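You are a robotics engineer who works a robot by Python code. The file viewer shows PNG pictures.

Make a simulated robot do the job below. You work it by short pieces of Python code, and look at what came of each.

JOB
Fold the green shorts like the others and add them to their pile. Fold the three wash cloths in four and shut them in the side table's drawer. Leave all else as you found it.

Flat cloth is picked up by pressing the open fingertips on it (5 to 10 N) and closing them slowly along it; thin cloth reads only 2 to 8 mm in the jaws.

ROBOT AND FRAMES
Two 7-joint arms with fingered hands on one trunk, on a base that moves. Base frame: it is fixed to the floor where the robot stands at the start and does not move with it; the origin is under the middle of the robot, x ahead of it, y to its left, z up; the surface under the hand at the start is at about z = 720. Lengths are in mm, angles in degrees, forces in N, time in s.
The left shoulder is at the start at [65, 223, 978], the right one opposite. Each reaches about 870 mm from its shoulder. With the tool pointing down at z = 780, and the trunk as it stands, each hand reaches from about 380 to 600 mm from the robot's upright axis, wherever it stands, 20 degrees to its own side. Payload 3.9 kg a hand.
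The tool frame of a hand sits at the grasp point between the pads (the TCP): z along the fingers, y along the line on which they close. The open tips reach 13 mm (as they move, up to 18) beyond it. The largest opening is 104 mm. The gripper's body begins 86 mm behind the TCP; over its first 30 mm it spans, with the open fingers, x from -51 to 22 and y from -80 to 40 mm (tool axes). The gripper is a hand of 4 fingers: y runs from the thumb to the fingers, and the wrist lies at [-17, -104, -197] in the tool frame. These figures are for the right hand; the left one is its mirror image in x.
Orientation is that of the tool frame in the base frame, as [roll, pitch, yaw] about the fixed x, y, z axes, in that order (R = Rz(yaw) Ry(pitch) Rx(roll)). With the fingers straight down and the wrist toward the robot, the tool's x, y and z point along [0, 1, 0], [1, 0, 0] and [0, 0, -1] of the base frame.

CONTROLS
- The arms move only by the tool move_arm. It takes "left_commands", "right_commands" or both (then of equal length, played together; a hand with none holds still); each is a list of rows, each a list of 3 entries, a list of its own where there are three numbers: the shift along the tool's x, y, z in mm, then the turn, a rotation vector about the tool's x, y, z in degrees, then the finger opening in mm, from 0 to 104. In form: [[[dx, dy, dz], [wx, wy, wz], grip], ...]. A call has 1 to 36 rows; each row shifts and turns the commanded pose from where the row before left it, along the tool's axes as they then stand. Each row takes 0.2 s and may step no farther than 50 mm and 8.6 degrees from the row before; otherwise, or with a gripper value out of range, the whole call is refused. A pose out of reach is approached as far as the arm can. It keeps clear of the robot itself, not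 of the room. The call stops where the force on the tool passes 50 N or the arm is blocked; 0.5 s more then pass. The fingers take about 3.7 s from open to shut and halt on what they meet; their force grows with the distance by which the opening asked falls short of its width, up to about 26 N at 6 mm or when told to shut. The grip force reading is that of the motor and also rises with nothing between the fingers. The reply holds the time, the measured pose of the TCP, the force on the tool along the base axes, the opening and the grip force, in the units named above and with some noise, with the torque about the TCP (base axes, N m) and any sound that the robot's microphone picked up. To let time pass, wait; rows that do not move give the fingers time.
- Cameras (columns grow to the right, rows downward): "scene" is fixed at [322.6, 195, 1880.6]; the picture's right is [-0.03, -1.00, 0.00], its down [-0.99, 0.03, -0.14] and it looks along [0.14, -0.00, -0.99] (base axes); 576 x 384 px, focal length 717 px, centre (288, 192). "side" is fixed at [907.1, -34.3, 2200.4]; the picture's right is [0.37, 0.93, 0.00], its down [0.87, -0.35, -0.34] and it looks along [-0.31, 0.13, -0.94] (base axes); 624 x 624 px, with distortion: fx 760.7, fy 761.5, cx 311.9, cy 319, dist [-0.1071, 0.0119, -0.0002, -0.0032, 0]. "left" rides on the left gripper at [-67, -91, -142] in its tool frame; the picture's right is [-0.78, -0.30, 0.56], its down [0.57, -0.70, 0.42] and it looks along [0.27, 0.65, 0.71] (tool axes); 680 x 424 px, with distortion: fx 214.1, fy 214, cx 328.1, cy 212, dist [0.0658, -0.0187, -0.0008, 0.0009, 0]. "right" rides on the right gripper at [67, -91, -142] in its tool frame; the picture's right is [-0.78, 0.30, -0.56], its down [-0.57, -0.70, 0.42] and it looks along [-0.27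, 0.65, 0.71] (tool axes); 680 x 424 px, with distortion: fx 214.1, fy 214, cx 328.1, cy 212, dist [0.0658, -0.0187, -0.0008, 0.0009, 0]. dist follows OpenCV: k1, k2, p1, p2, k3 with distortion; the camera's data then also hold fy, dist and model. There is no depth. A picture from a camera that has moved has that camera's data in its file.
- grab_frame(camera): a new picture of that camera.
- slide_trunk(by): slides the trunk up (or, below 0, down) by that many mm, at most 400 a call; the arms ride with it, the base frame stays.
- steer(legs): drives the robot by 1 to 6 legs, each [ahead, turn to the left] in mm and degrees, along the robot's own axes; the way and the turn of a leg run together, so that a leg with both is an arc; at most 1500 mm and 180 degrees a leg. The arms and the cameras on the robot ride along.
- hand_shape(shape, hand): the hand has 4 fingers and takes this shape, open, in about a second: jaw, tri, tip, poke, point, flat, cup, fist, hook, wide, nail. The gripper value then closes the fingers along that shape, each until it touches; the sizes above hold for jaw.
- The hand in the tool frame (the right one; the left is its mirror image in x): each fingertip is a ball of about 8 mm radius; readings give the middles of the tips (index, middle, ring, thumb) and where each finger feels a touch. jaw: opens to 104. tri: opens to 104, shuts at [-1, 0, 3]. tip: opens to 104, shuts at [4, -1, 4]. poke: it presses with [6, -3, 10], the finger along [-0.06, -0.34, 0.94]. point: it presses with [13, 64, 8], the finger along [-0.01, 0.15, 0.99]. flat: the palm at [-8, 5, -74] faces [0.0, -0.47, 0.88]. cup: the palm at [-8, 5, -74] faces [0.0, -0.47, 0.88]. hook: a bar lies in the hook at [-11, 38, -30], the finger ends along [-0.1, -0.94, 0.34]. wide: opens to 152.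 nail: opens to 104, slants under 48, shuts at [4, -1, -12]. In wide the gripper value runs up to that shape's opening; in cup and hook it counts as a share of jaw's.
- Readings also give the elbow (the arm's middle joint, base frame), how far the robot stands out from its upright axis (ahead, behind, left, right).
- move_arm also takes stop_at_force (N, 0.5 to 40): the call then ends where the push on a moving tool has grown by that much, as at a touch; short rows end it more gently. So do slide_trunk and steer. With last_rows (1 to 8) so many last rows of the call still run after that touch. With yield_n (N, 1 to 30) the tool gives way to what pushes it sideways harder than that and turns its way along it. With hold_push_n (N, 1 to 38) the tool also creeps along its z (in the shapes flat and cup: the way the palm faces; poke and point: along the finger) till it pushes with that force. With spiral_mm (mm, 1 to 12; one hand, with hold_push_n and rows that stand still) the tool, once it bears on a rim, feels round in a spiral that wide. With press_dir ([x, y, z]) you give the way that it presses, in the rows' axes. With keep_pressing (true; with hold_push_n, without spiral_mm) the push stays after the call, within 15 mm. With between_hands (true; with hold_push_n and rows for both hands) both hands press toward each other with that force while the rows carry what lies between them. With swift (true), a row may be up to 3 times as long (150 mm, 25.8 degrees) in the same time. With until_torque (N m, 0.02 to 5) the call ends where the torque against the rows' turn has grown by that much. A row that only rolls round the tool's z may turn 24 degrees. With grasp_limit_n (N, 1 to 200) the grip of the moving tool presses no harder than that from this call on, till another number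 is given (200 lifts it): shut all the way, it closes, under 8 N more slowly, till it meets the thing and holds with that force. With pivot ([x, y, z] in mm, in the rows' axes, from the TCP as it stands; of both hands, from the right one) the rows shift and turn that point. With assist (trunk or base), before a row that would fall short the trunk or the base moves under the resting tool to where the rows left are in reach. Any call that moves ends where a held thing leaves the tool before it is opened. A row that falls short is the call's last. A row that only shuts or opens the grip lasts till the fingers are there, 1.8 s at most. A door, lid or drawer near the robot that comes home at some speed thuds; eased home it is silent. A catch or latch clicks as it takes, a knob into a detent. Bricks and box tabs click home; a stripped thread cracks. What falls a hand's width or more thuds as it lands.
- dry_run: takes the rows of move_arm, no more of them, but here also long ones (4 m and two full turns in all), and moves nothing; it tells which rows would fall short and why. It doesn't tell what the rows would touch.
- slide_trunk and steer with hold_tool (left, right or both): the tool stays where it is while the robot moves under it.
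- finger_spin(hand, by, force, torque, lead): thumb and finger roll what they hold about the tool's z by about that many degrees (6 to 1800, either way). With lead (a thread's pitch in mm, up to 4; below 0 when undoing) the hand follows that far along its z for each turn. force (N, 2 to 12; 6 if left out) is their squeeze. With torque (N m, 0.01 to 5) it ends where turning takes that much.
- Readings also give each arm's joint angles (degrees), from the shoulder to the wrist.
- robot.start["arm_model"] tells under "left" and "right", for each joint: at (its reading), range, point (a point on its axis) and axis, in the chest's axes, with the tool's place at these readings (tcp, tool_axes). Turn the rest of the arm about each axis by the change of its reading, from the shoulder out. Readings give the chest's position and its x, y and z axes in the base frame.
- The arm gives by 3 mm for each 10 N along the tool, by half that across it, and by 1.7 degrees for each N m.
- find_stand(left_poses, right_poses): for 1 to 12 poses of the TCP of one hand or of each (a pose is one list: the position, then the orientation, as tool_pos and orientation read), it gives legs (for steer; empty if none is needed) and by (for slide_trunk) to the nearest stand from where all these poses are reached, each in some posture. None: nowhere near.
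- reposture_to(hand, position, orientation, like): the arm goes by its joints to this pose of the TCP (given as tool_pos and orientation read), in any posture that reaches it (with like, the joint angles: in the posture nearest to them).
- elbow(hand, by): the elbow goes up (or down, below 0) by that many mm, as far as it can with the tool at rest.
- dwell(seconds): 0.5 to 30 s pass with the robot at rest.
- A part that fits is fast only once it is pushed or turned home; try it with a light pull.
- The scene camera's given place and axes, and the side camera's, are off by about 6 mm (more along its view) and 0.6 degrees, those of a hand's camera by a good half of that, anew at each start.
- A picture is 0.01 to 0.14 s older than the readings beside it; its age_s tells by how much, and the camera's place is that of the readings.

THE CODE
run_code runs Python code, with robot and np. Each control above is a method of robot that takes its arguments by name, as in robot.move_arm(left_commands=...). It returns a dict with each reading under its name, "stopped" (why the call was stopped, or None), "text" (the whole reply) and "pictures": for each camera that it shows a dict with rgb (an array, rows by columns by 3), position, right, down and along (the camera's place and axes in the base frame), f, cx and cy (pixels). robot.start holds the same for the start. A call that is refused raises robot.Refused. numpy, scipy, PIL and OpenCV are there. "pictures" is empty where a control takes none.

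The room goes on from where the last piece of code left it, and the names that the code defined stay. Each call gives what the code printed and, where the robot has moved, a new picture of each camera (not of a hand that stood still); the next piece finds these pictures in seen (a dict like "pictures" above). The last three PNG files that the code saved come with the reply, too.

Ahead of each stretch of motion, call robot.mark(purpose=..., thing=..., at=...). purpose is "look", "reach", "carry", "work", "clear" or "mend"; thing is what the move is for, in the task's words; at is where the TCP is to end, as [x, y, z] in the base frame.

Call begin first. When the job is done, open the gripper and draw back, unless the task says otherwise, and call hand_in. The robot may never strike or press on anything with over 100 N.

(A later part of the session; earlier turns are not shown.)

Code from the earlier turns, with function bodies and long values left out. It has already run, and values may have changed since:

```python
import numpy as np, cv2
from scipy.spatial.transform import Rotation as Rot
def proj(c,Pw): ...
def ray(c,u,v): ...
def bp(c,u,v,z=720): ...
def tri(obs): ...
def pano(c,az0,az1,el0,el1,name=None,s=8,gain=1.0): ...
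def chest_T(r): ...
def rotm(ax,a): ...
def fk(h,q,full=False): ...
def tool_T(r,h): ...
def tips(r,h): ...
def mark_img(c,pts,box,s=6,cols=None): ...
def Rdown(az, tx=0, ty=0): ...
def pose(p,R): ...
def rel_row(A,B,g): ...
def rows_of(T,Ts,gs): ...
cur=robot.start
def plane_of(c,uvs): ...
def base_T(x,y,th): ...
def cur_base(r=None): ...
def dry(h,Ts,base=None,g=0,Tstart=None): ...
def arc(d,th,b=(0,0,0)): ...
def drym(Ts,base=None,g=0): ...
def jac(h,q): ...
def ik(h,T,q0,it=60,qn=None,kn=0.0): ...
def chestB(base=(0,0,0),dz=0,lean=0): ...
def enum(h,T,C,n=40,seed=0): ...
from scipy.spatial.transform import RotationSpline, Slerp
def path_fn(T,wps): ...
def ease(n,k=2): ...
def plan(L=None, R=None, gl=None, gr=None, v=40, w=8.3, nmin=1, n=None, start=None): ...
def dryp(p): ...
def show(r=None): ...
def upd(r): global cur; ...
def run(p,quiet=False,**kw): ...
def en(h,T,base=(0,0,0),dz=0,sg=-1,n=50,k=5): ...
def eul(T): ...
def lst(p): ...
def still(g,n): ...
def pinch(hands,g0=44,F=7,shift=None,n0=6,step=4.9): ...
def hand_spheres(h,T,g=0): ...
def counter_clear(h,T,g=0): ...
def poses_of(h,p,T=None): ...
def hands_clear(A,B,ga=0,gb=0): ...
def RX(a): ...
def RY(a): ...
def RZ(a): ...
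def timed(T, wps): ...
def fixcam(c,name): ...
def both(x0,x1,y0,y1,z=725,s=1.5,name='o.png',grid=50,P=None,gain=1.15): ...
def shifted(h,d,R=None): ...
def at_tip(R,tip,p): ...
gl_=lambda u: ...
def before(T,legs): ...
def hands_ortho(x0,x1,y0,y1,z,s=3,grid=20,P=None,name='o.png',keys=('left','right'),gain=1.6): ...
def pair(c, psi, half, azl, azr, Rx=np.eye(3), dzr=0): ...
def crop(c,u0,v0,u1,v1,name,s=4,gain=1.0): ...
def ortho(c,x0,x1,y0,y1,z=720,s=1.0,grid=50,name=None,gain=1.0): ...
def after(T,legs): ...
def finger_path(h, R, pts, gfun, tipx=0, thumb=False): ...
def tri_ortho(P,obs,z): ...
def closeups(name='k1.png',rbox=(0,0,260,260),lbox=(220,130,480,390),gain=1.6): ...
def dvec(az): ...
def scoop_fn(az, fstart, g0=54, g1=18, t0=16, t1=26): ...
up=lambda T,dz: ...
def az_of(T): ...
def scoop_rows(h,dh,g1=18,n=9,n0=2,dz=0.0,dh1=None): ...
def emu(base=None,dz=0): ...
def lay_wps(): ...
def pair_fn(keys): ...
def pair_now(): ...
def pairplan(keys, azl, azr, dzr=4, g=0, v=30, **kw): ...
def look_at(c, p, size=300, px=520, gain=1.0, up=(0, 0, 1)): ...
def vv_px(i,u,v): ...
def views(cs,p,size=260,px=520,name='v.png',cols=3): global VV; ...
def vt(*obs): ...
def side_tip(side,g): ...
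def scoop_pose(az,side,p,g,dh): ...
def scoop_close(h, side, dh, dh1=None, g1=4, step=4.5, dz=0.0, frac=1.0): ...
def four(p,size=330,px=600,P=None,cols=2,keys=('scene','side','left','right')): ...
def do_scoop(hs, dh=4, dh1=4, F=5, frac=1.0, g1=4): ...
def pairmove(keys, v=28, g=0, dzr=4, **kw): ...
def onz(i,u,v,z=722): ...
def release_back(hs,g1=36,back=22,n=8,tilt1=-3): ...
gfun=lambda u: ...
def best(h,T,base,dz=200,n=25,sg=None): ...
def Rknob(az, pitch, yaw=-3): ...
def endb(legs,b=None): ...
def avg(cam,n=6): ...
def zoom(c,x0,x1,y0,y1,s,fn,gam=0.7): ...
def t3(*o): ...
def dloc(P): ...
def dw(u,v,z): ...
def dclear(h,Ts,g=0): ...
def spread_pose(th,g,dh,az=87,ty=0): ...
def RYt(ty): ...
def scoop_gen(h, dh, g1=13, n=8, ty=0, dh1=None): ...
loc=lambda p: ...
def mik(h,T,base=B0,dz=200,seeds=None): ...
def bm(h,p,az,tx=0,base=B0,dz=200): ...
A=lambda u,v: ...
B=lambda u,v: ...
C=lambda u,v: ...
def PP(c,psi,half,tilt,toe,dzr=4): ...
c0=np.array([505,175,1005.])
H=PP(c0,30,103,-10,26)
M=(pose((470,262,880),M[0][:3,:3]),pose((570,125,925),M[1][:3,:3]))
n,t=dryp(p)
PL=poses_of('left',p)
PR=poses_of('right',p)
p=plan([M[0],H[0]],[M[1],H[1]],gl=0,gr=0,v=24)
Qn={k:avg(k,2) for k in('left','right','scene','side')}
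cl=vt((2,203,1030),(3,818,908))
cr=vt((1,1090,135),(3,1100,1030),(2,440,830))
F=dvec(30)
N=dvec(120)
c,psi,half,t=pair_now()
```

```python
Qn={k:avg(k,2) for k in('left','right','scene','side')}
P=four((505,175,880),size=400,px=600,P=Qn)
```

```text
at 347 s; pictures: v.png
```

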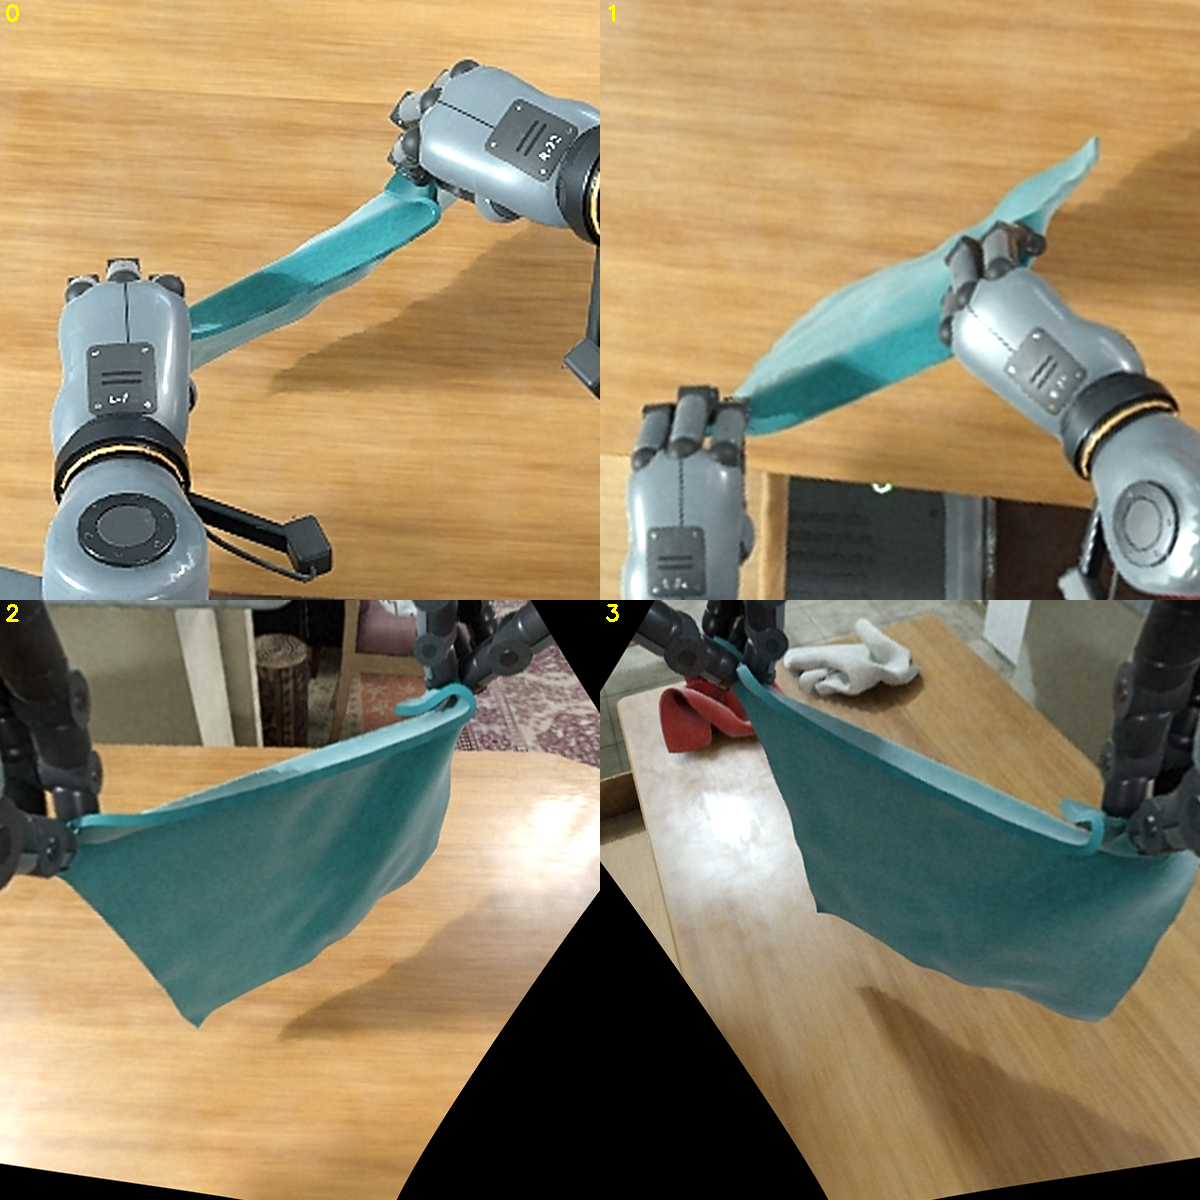

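```python
c,psi,half,t=pair_now()
def PQ(s,z,half=100,tilt=-10,toe=26,dzr=-16,skew=0,c=c,psi=30,dn=0):
    a,b=PP(np.r_[c[:2]+s*dvec(psi)[:2]+dn*dvec(psi+90)[:2],z],psi,half,tilt,toe,dzr);b[:3,3]+=skew*dvec(psi);return a,b
K=[PQ(8,985,half=99.5,dzr=-10),PQ(32,953,half=99),PQ(85,908,half=99,tilt=-5),PQ(140,865,half=99,tilt=-5)]
p=plan([k[0] for k in K],[k[1] for k in K],gl=0,gr=0,v=20);n,t=dryp(p);print(n,t)
if 'every' in t:
    r=run(p)
    Qn={k:avg(k,2) for k in('left','right','scene','side')}
    P=four(np.r_[c[:2]+80*F[:2],740],size=400,px=600,P=Qn)
```

```text
13 every row is in reach
t 349.9 stopped None base [-26.8, 411.3, -0.3] chest z 1179.9
l [576.1, 331.3, 864.8] az 4 z [0.08, 0.05, -1.0] F [0.5, -1.2, -0.5] open 5.6 gf 26.2 q [65, 22, -78, 90, 25, -81, 90] el [326, 661, 1076]
r [675.9, 158.7, 848.3] az 56 z [0.08, 0.05, -1.0] F [0.1, 1.2, -0.5] open 1.3 gf 26.0 q [77, 54, -115, 53, -4, 39, 88] el [300, 27, 1177]
   left joints allow a turn about the tool's z of : [130.0, -70.0]
   right joints allow a turn about the tool's z of : [160.0, -20.0]
at 350 s; pictures: scene, right, left, side, v.png
```

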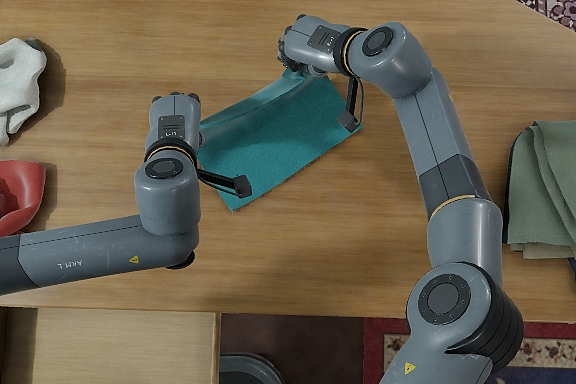

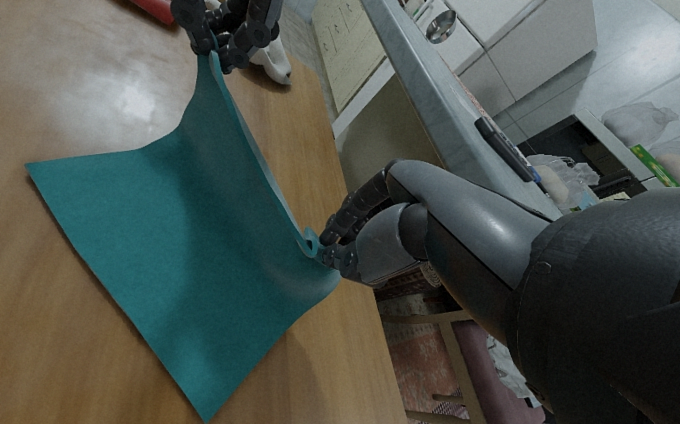

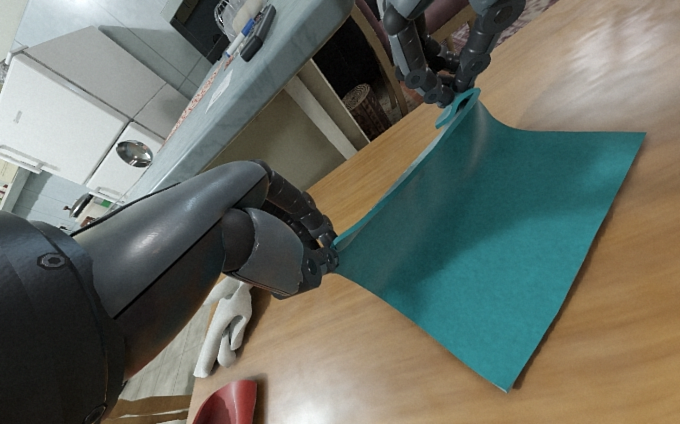

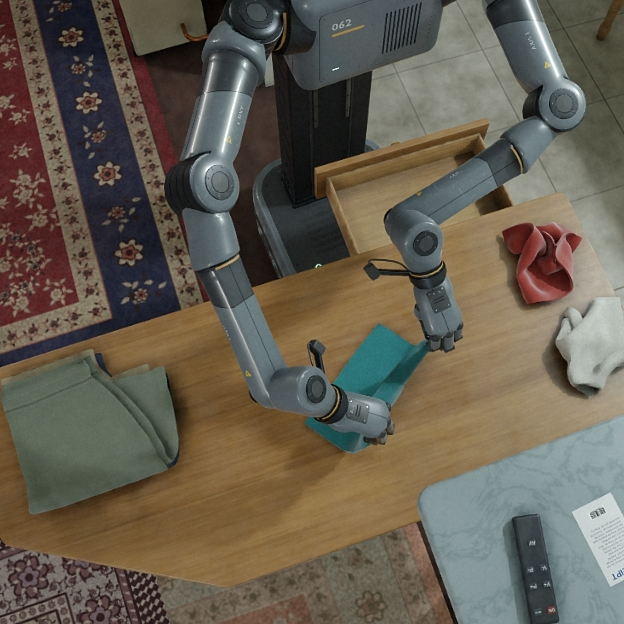

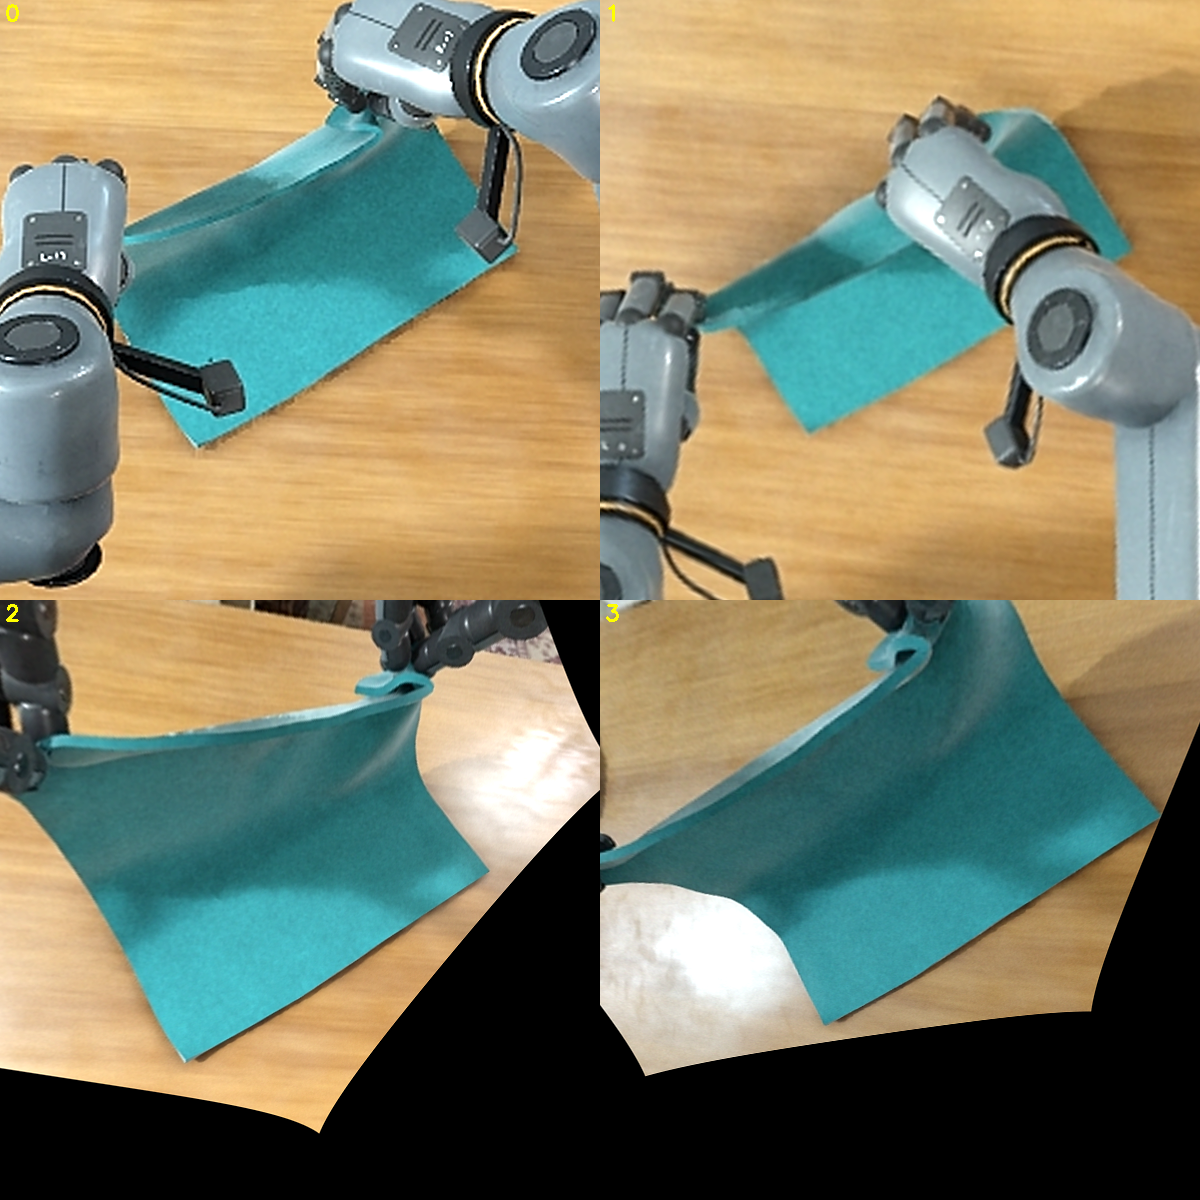

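```python
cLl=onz(2,187,1061,721);cLs=onz(0,198,447,722);cRr=onz(3,1159,818,725);cRs=onz(0,517,252,722)
print(cLl,cLs,onz(1,810,432,722),onz(3,826,1023,725),'|',cRr,cRs,onz(1,1131,249,722),onz(2,489,872,721))
print('left side',onz(2,120,930,721)-cLl,'right side',onz(3,1070,715,725)-cRr)
d=cLs-cRs;psi=np.degrees(np.arctan2(-d[0],d[1]));print(psi,np.linalg.norm(d))
F=dvec(psi);N=dvec(psi+90)
print('left tcp',(np.array(cur['left_tool_pos'])-cLl)@F,(np.array(cur['left_tool_pos'])-cLl)@N,'right',(np.array(cur['right_tool_pos'])-cRr)@F,(np.array(cur['right_tool_pos'])-cRr)@N)
```

```text
[473.2 281.5 721. ] [477.4 283.3 722. ] [474.  281.1 722. ] [482.6 281.8 725. ] | [617.   64.2 725. ] [610.1  67.8 722. ] [609.8  63.5 722. ] [611.6  61.5 721. ]
left side [80.2 50.1  0. ] right side [68.5 44.2  0. ]
31.61343188918025 253.06824223855844
left tcp 113.75876774647003 -11.576385921753898 right 99.6570175618677 49.6115263421144
at 350 s; pictures: none, as the robot has not moved
```

```python
def FP(aL,aR,z,tilt,nL=-20,nR=41,toe=26,dzr=4):
    a,b=PP((0,0,0),psi,0,tilt,toe,0)
    a[:3,3]=np.r_[(cLl+aL*F+nL*N)[:2],z];b[:3,3]=np.r_[(cRr+aR*F+nR*N)[:2],z+dzr];return a,b
K=[FP(88,84,845,-10,-15,46,dzr=-10),FP(58,66,795,-17,-19,42,dzr=-2),FP(41,54,754,-20)]
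p=plan([k[0] for k in K],[k[1] for k in K],gl=0,gr=0,v=20);n,t=dryp(p);print(n,t,[round(np.linalg.norm(a[:3,3]-b[:3,3])) for a,b in zip(poses_of('left',p),poses_of('right',p))])
if 'every' in t:
    r=run(p)
    Qn={k:avg(k,2) for k in('left','right','scene','side')}
    P=four((cLl+cRr)/2+40*F+[0,0,5],size=320,px=650,P=Qn)
```

```text
9 every row is in reach [200, 200, 200, 200, 200, 200, 200, 201, 201]
t 352.9 stopped None base [-26.8, 411.3, -0.3] chest z 1179.7
l [518.4, 286.2, 754.5] az 4 z [0.29, 0.18, -0.94] F [0.8, -0.7, 0.0] open 5.6 gf 25.7 q [59, 5, -97, 73, 8, -85, 108] el [295, 586, 1025]
r [641.1, 126.7, 758.3] az 59 z [0.29, 0.17, -0.94] F [0.1, 0.7, -0.9] open 1.3 gf 25.8 q [53, 58, -93, 58, 9, 33, 53] el [248, -10, 1096]
   left joints allow a turn about the tool's z of : [100.0, -30.0]
   right joints allow a turn about the tool's z of : [80.0, -30.0]
at 353 s; pictures: scene, right, left, side, v.png
```

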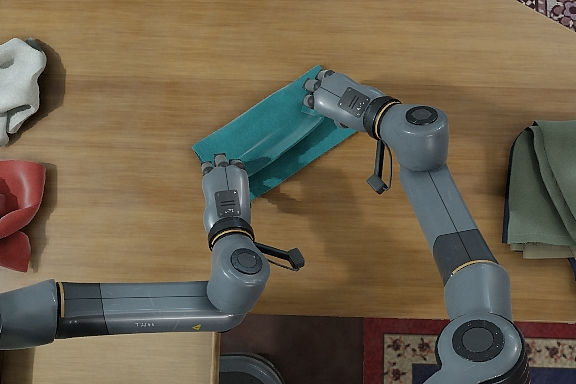

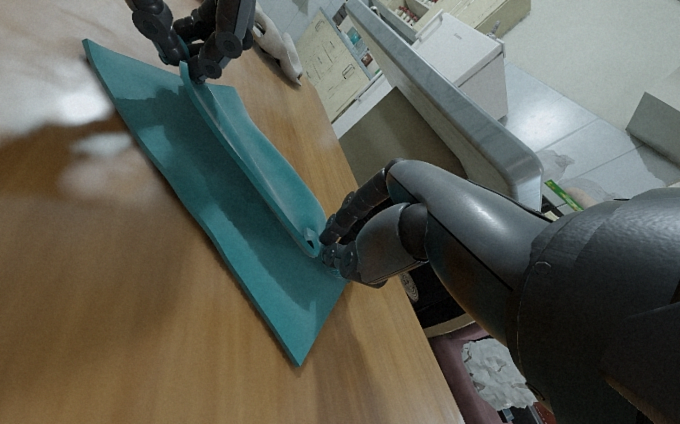

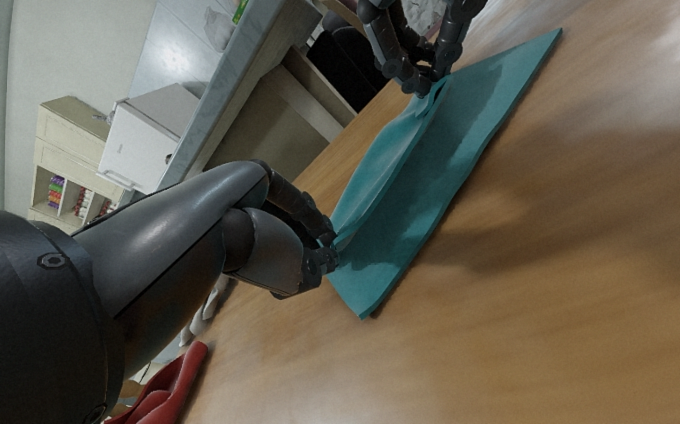

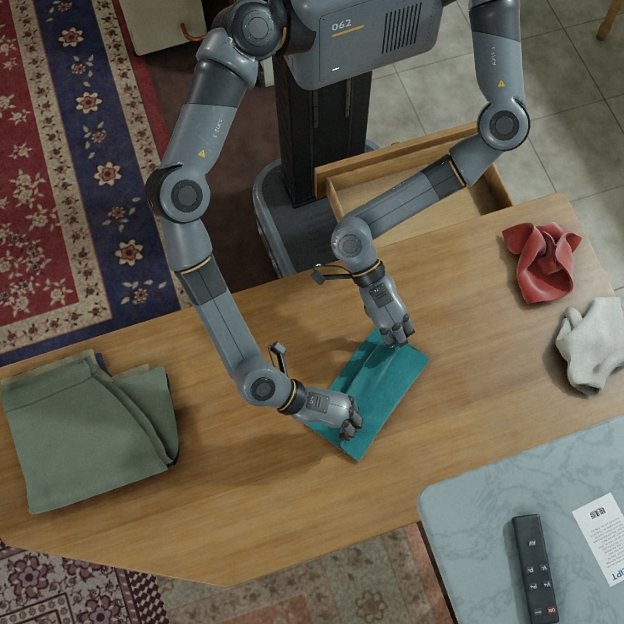

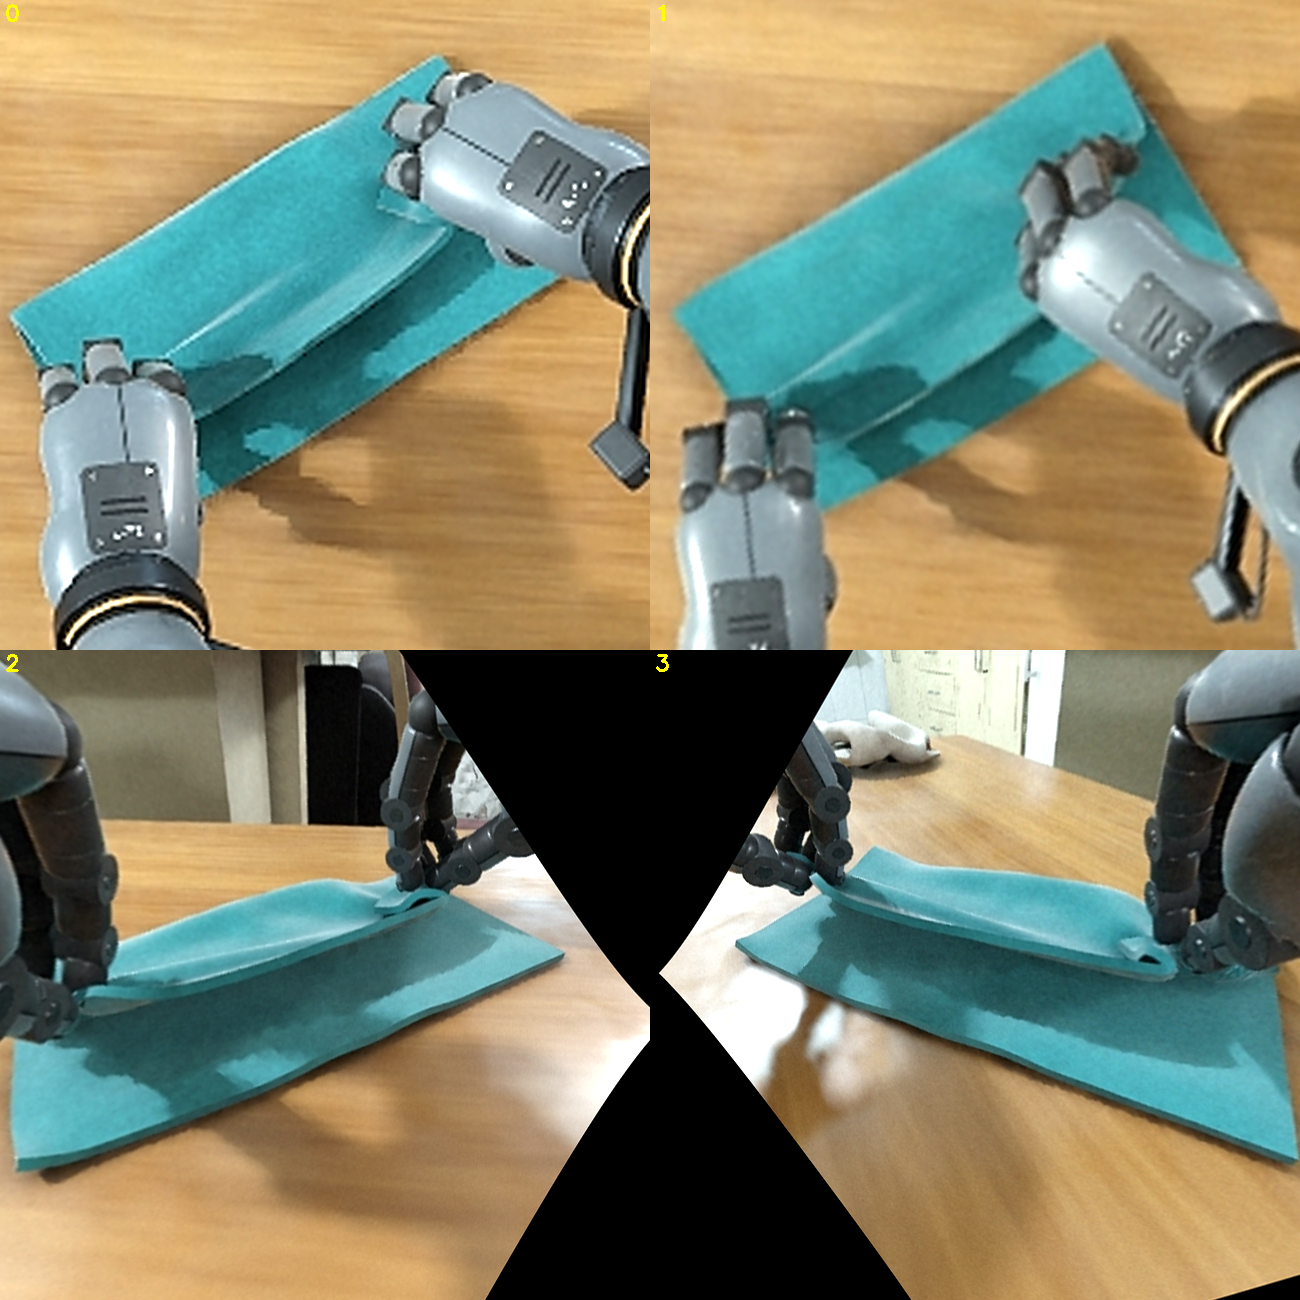

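```python
print(onz(2,18,1160,721),cLl,onz(3,1298,1152,725),cRr)
K=FP(20,29,745,-20,nL=-20,nR=41)
p=plan([K[0]],[K[1]],gl=0,gr=0,n=3);n,t=dryp(p);print(n,t)
r=run(p,quiet=True)
robot.mark(purpose='clear',thing='teal wash cloth',at=lst(K[0][:3,3]+[-20,0,40]))
p=release_back(['left','right']);n,t=dryp(p);print(n,t)
r=run(p)
Qn={k:avg(k,2) for k in('left','right','scene','side')}
P=four((cLl+cRr)/2+55*F+[0,0,5],size=320,px=650,P=Qn)
```

```text
[480.3 289.7 721. ] [473.2 281.5 721. ] [623.9  63.6 725. ] [617.   64.2 725. ]
3 every row is in reach
8 every row is in reach
Traceback (most recent call last):
  File "code145", line 7, in <module>
    r=run(p)
  File "code10", line 66, in run
    r=robot.move_arm(**{k:v[i:i+m] for k,v in p.items()},**kw);upd(r);i+=m
Refused: row 1 steps farther than a row can; nothing moved
at 354 s; pictures: scene, right, left, side
```

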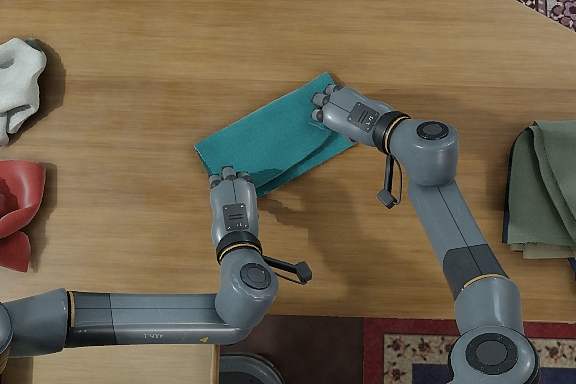

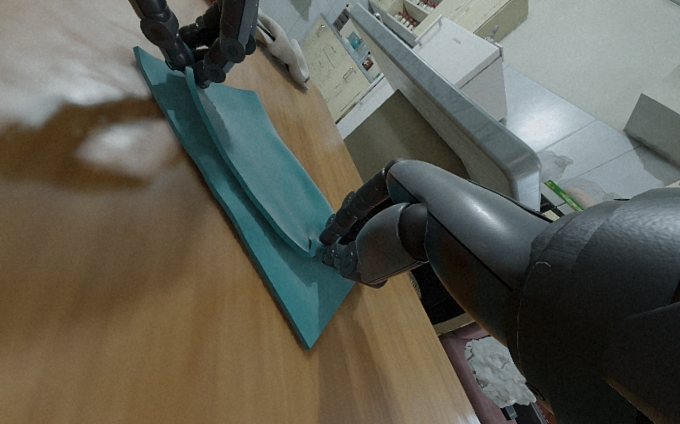

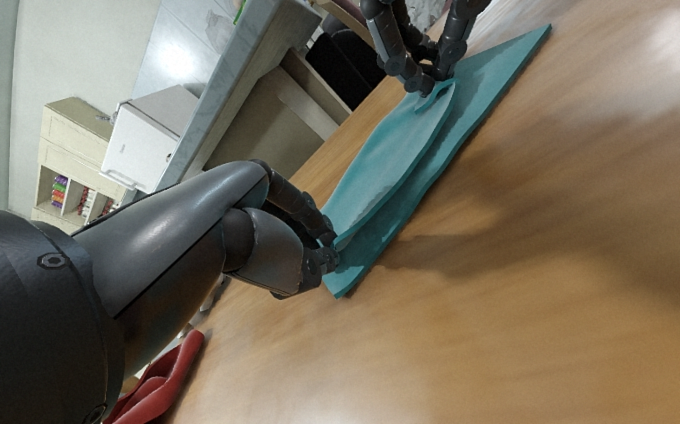

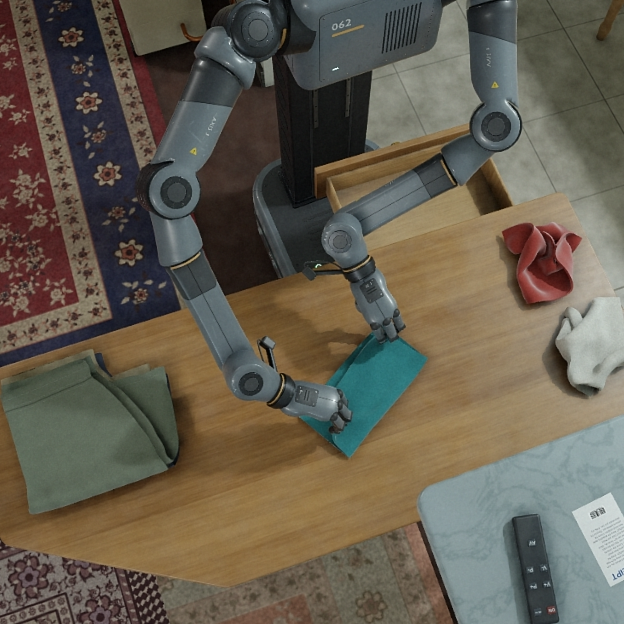

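```python
Qn={k:avg(k,2) for k in('left','right','scene','side')}
P=four((cLl+cRr)/2+40*F+[0,0,5],size=320,px=650,P=Qn)
show()
```

```text
t 354.0 stopped None base [-26.8, 411.3, -0.3] chest z 1179.7
l [500.7, 275.7, 745.1] az 4 z [0.3, 0.18, -0.94] F [0.8, -0.7, -0.1] open 5.6 gf 26.6 q [58, 2, -98, 72, 6, -87, 109] el [288, 576, 1017]
r [620.3, 114.5, 749.8] az 59 z [0.29, 0.18, -0.94] F [0.8, 0.9, 0.2] open 1.3 gf 26.0 q [50, 60, -91, 61, 10, 34, 50] el [233, -23, 1094]
   left joints allow a turn about the tool's z of : [110.0, -30.0]
   right joints allow a turn about the tool's z of : [80.0, -40.0]
at 354 s; pictures: v.png
```

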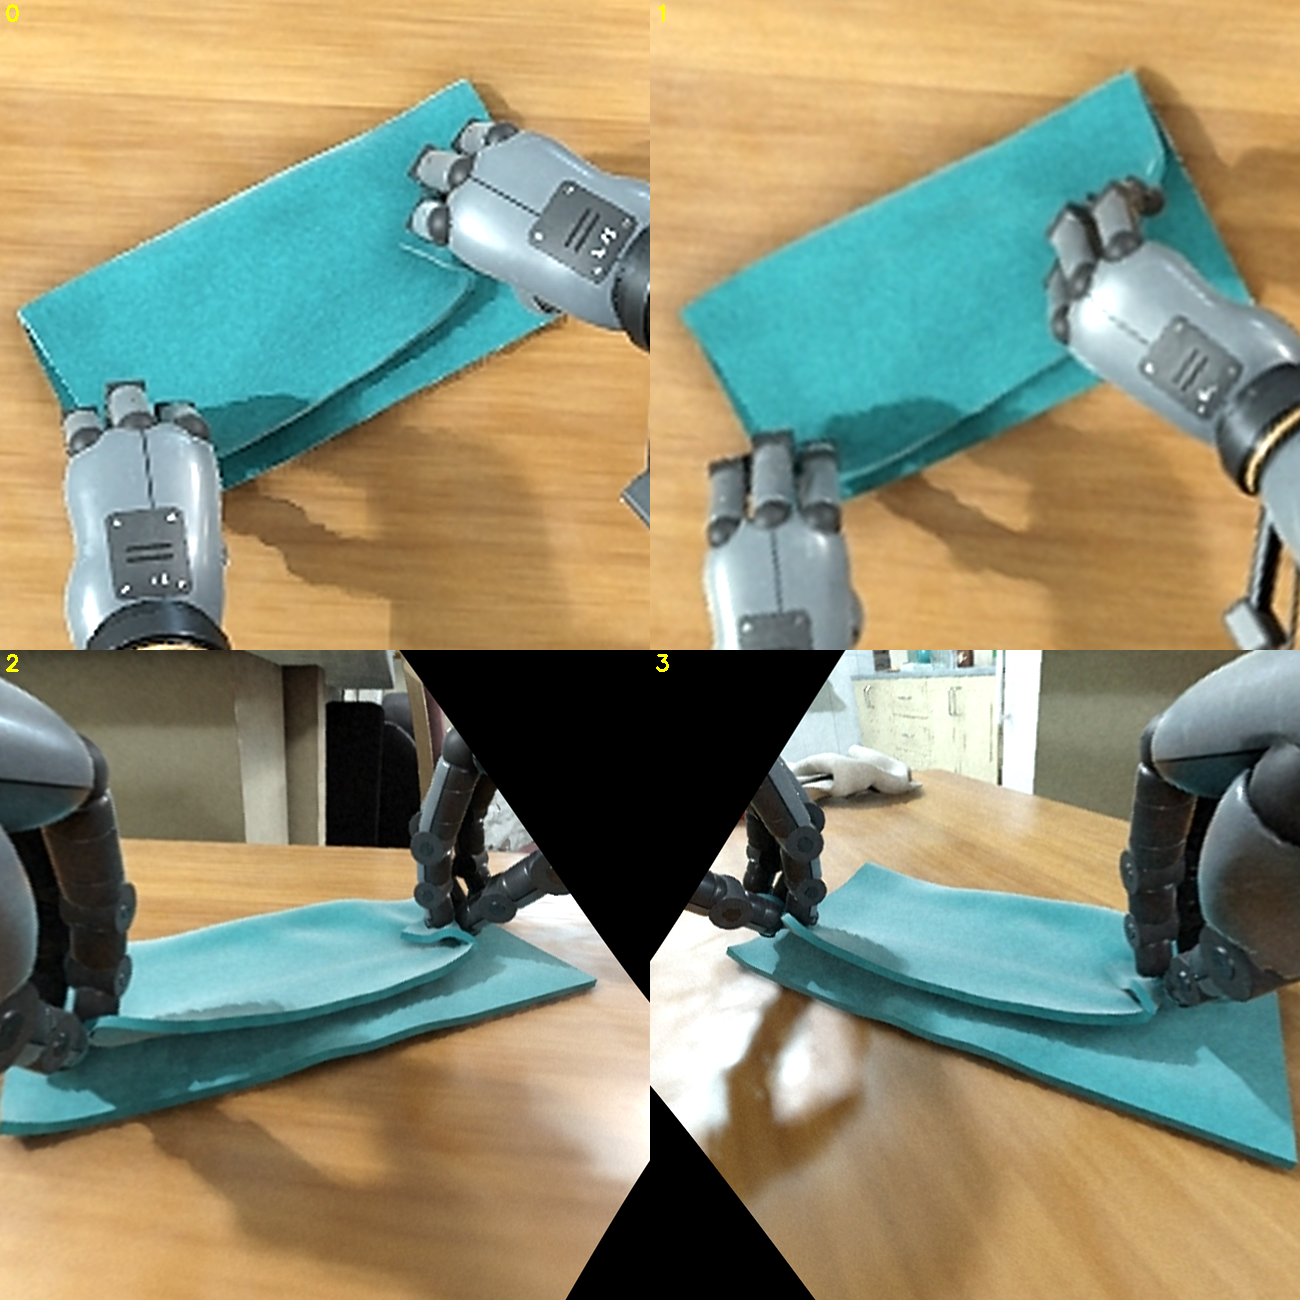

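```python
def rel_fn(h,R1,back,g1=34,g0=6,lift=20):
    T=tool_T(cur,h);f0=T[:3,3]+T[:3,:3]@np.array([0,9,3.7]);S=Slerp([0,0.6,1],Rot.from_matrix([T[:3,:3],R1,R1]))
    gf=lambda u:min(g1,g0+(g1-g0)*u/0.6)
    return finger_path(h,lambda u:S(np.clip(u,0,1)).as_matrix(),[(0,f0),(0.5,f0+back*0.2+[0,0,-1]),(0.8,f0+back*0.8+[0,0,2]),(1,f0+back+[0,0,lift])],lambda u:gf(u) if u>0.001 else 2),gf
fl,gf=rel_fn('left',Rdown(4,-3),-22*F);fr,_=rel_fn('right',Rdown(57,-3),-22*F)
p=plan(fl,fr,gl=gf,gr=gf,n=8);print(dryp(p),max(np.linalg.norm(r[1]) for r in p['right_commands']))
r=run(p)
def GP(pl,pr,psi,z,g,dh,toe=28,lean=8,side='t',dzr=4):
    # pl,pr: where the outer tips stand
    a=scoop_pose(psi-toe,side,np.r_[pl[:2],z],g,dh);b=scoop_pose(psi+toe,side,np.r_[pr[:2],z+dzr],g,dh)
    return a@RYt(-lean),b@RYt(lean)
Qn={k:avg(k,2) for k in('left','right','scene','side')}
P=four((cLl+cRr)/2+55*F+[0,0,5],size=320,px=650,P=Qn)
```

```text
(8, 'every row is in reach') 4.502120039201274
t 355.9 stopped None base [-26.8, 411.3, -0.3] chest z 1179.9
l [466.3, 263.4, 767.3] az 4 z [0.05, 0.01, -1.0] F [-0.2, 0.0, 0.1] open 32.2 gf 0.1 q [56, 10, -89, 87, 16, -83, 104] el [295, 614, 1020]
r [593.2, 89.9, 771.4] az 57 z [0.02, 0.05, -1.0] F [0.7, 0.1, -0.7] open 33.4 gf 0.1 q [66, 64, -112, 62, -3, 38, 77] el [256, -21, 1154]
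   left joints allow a turn about the tool's z of : [80.0, -50.0]
   right joints allow a turn about the tool's z of : [200.0, -30.0]
at 356 s; pictures: scene, right, left, side, v.png
```

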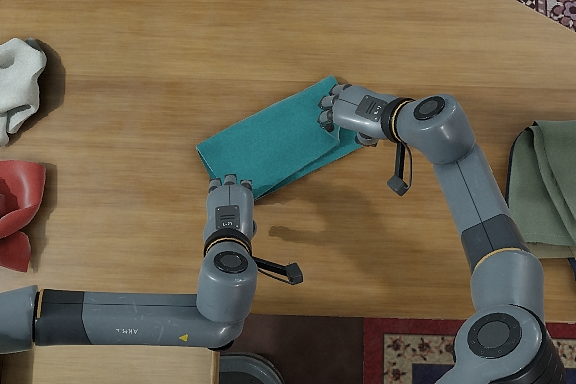

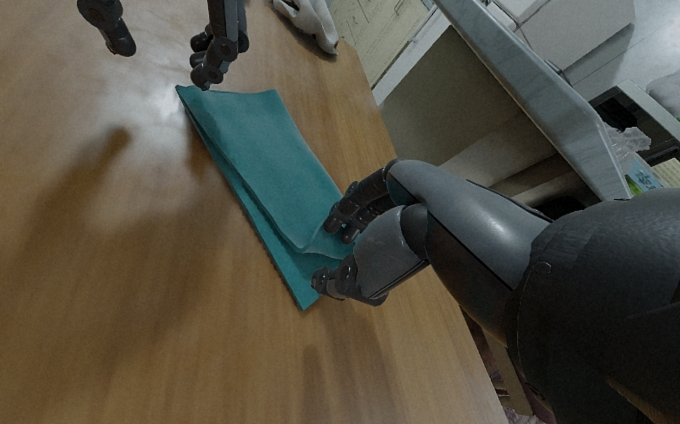

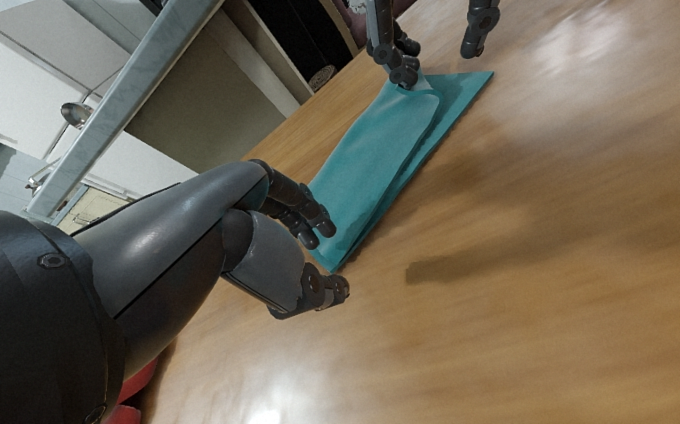

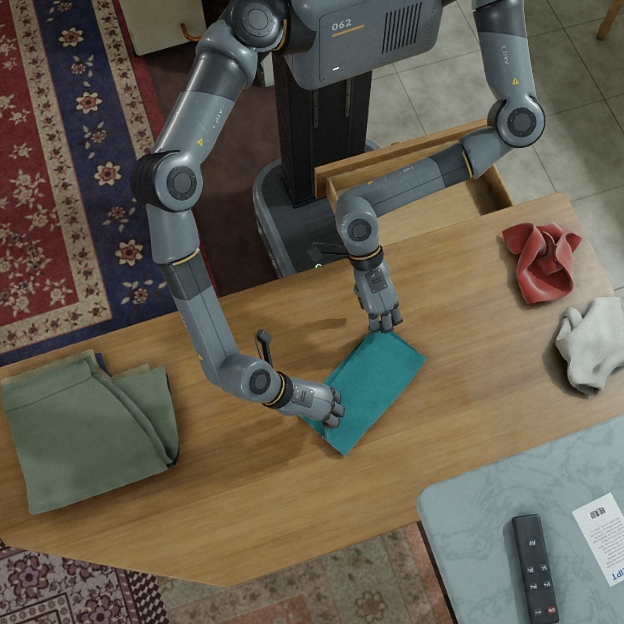

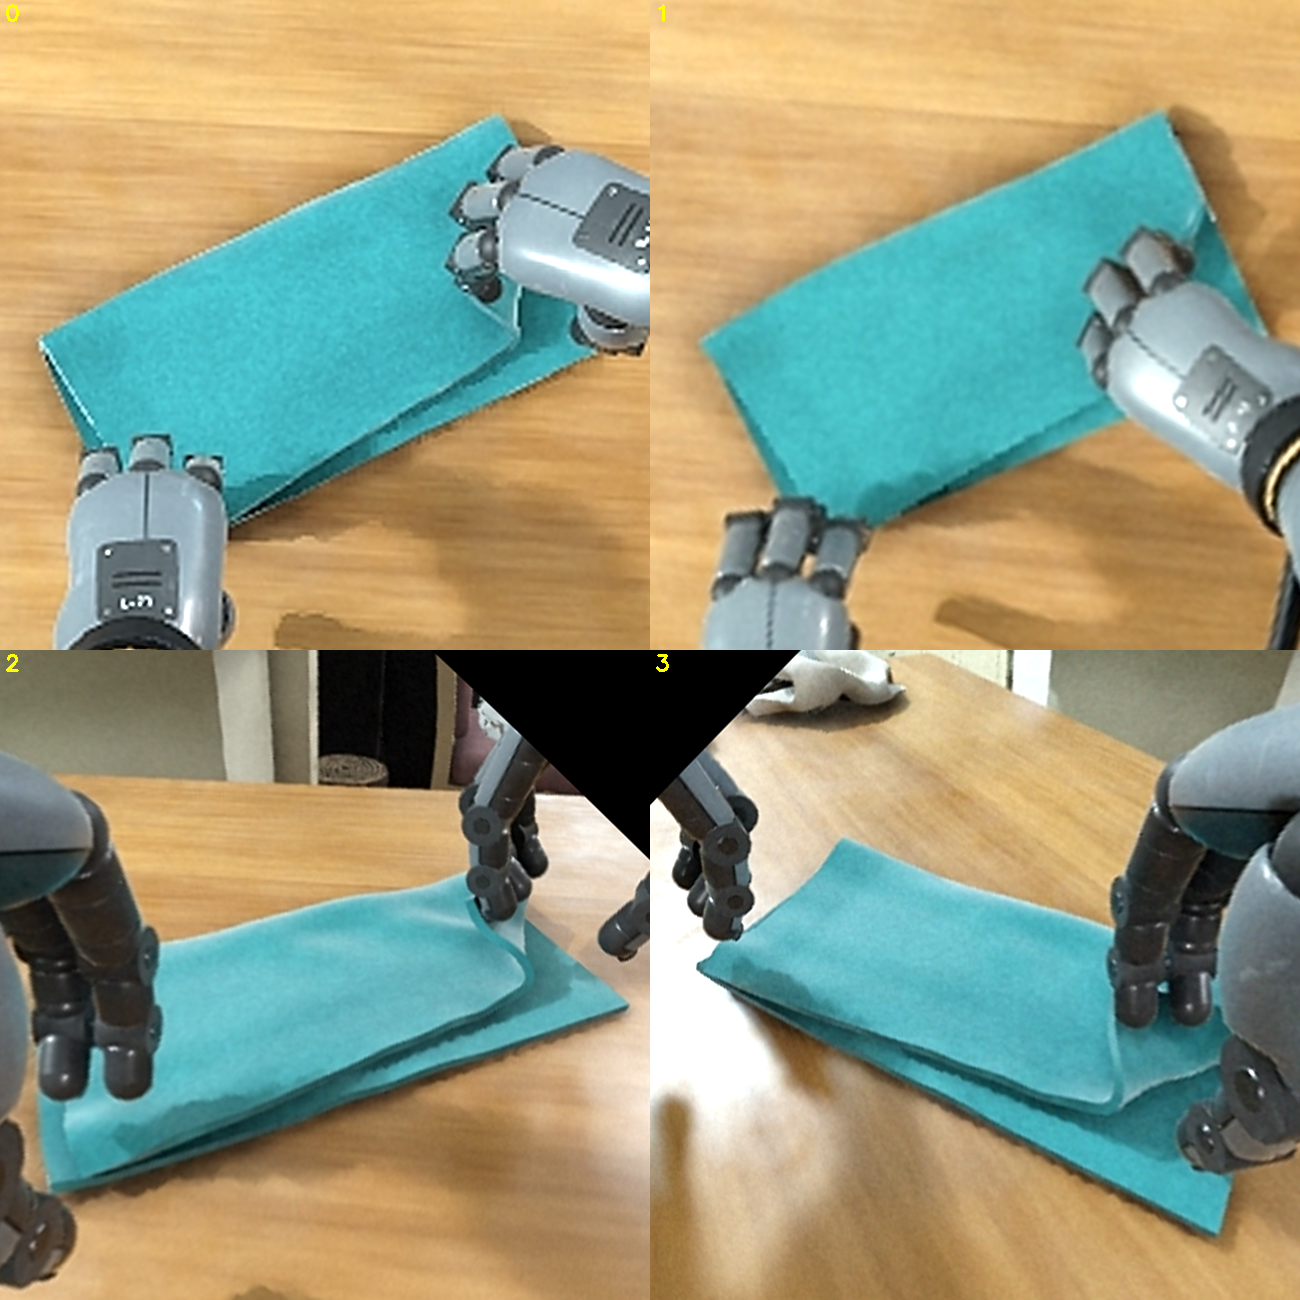

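```python
print('tip',vt((2,472,900),(0,470,297)),vt((2,472,900),(3,1110,960)),'bend',vt((2,530,972),(3,1115,1110),(0,515,343)),'other',onz(1,1197,225,735),onz(0,520,290,735))
print('lower corner R',onz(3,1218,1232,724),onz(2,627,1003,720))
print('near-left',onz(2,48,1185,721),onz(3,699,967,725),'top',onz(2,68,1175,725),'M',vt((0,41,343),(1,703,343)),onz(0,41,343,730),onz(0,47,357,722),'M right',onz(0,498,115,730))
print(tips(cur,'right'))
```

```text
tip (array([596.7, 134.3, 770.2]), array([1.8, 1.8])) (array([607. , 136.7, 770.7]), array([6.1, 6.1])) bend (array([583.4, 106.6, 740.6]), array([0.6, 4.1, 4.1])) other [646.2  92.3 735. ] [608.  105.9 735. ]
lower corner R [591.2  56.5 724. ] [588.9  54.8 720. ]
near-left [477.5 292.5 721. ] [481.1 288.3 725. ] top [479.4 284.9 725. ] M (array([580.6, 338.7, 737.1]), array([1.6, 1.6])) [582.6 341.1 730. ] [577.3 339.  722. ] M right [699.3 115.  730. ]
[[599.3 116.1 768.5]
 [615.5 105.2 769.4]
 [633.6  93.5 772.7]
 [579.7  68.4 767.3]]
at 356 s; pictures: none, as the robot has not moved
```

```python
T=tool_T(cur,'right');f0=T[:3,3]+T[:3,:3]@np.array([0,25,3.7]);print(f0)
S=Slerp([0,0.35,0.85,1],Rot.from_matrix([T[:3,:3],Rdown(72,22),Rdown(72,22),Rdown(62,15)]))
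fr=finger_path('right',lambda u:S(np.clip(u,0,1)).as_matrix(),[(0,f0),(0.16,(606,122,792)),(0.33,(612,157,786)),(0.47,(612,156,755)),(0.63,(609,115,746)),(0.85,(603,66,743)),(1,(590,52,775))],lambda u:34)
psi2=-63.5;F2=dvec(psi2);N2=dvec(psi2+90)
Mc=np.array([579,340,0.]);Nc=np.array([478,291,0.])
pl=Mc-N2*7-F2*11;pr=Nc+N2*7-F2*11
GL,GR=GP(pl,pr,psi2,730,36,8)
print(np.linalg.norm(Mc-Nc),hands_clear(GL,GR,36,36),GL[:3,3],GR[:3,3],GL[:3,2],GR[:3,2])
fl=timed(tool_T(cur,'left'),[(0.3,pose((480,310,800),Rdown(-20,-3))),(1,up(GL,45))])
p=plan(fl,fr,gl=36,gr=34,v=22);n,t=dryp(p);print(n,t,min(hands_clear(a,b,36,34) for a,b in zip(poses_of('left',p),poses_of('right',p))))
```

```text
[606.9 111.  769. ]
112.25862995778988 11.028818872668204 [567.1 320.6 737. ] [500.7 288.8 741. ] [-0.1 -0.2 -1. ] [ 0.2  0.  -1. ]
16 every row is in reach 107.82834583704792
at 356 s; pictures: scene, side
```

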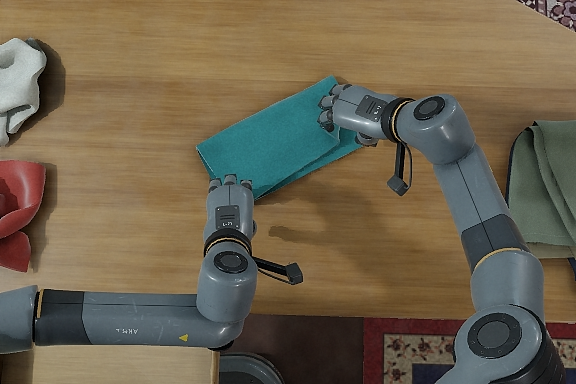

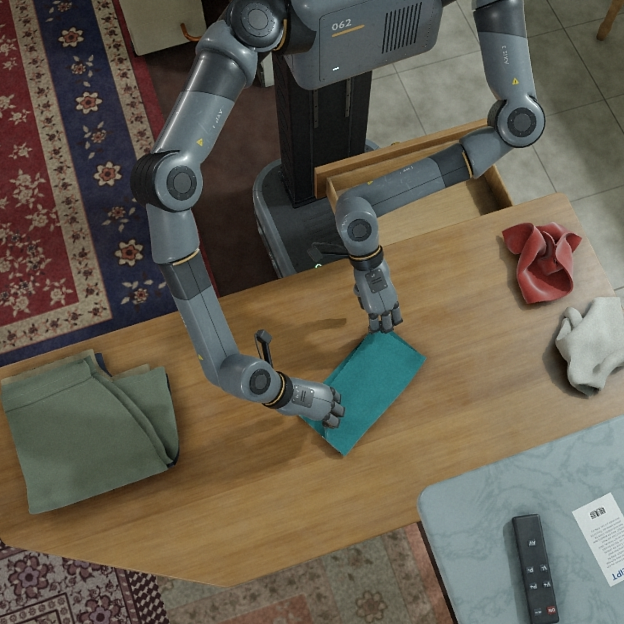

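```python
pl=Mc+N2*1-F2*10;pr=Nc-N2*1-F2*10
GL,GR=GP(pl,pr,psi2,730,36,8,toe=27,lean=6)
fl=timed(tool_T(cur,'left'),[(0.3,pose((480,310,800),Rdown(-20,-3))),(1,up(GL,45))])
p=plan(fl,fr,gl=36,gr=34,v=22);n,t=dryp(p);print(n,t)
robot.mark(purpose='mend',thing='teal wash cloth',at=[603,66,750])
r=run(p)
Qn={k:avg(k,2) for k in('left','right','scene','side')}
P=four((cLl+cRr)/2+55*F+[0,0,5],size=320,px=650,P=Qn)
```

```text
16 every row is in reach
t 359.7 stopped None base [-26.8, 411.3, -0.3] chest z 1181.3
l [575.3, 323.2, 780.9] az -91 z [-0.1, -0.17, -0.98] F [-0.3, 0.2, -0.2] open 34.6 gf 0.0 q [86, 10, -147, 42, 41, 52, 66] el [345, 588, 1141]
r [579.9, 30.8, 784.3] az 62 z [-0.12, -0.23, -0.97] F [0.0, 0.2, -1.3] open 33.4 gf 0.0 q [75, 62, -120, 54, -22, 47, 91] el [274, -6, 1179]
   left joints allow a turn about the tool's z of : [0.0, -160.0]
   right joints allow a turn about the tool's z of : [40.0, -20.0]
at 360 s; pictures: scene, right, left, side, v.png
```

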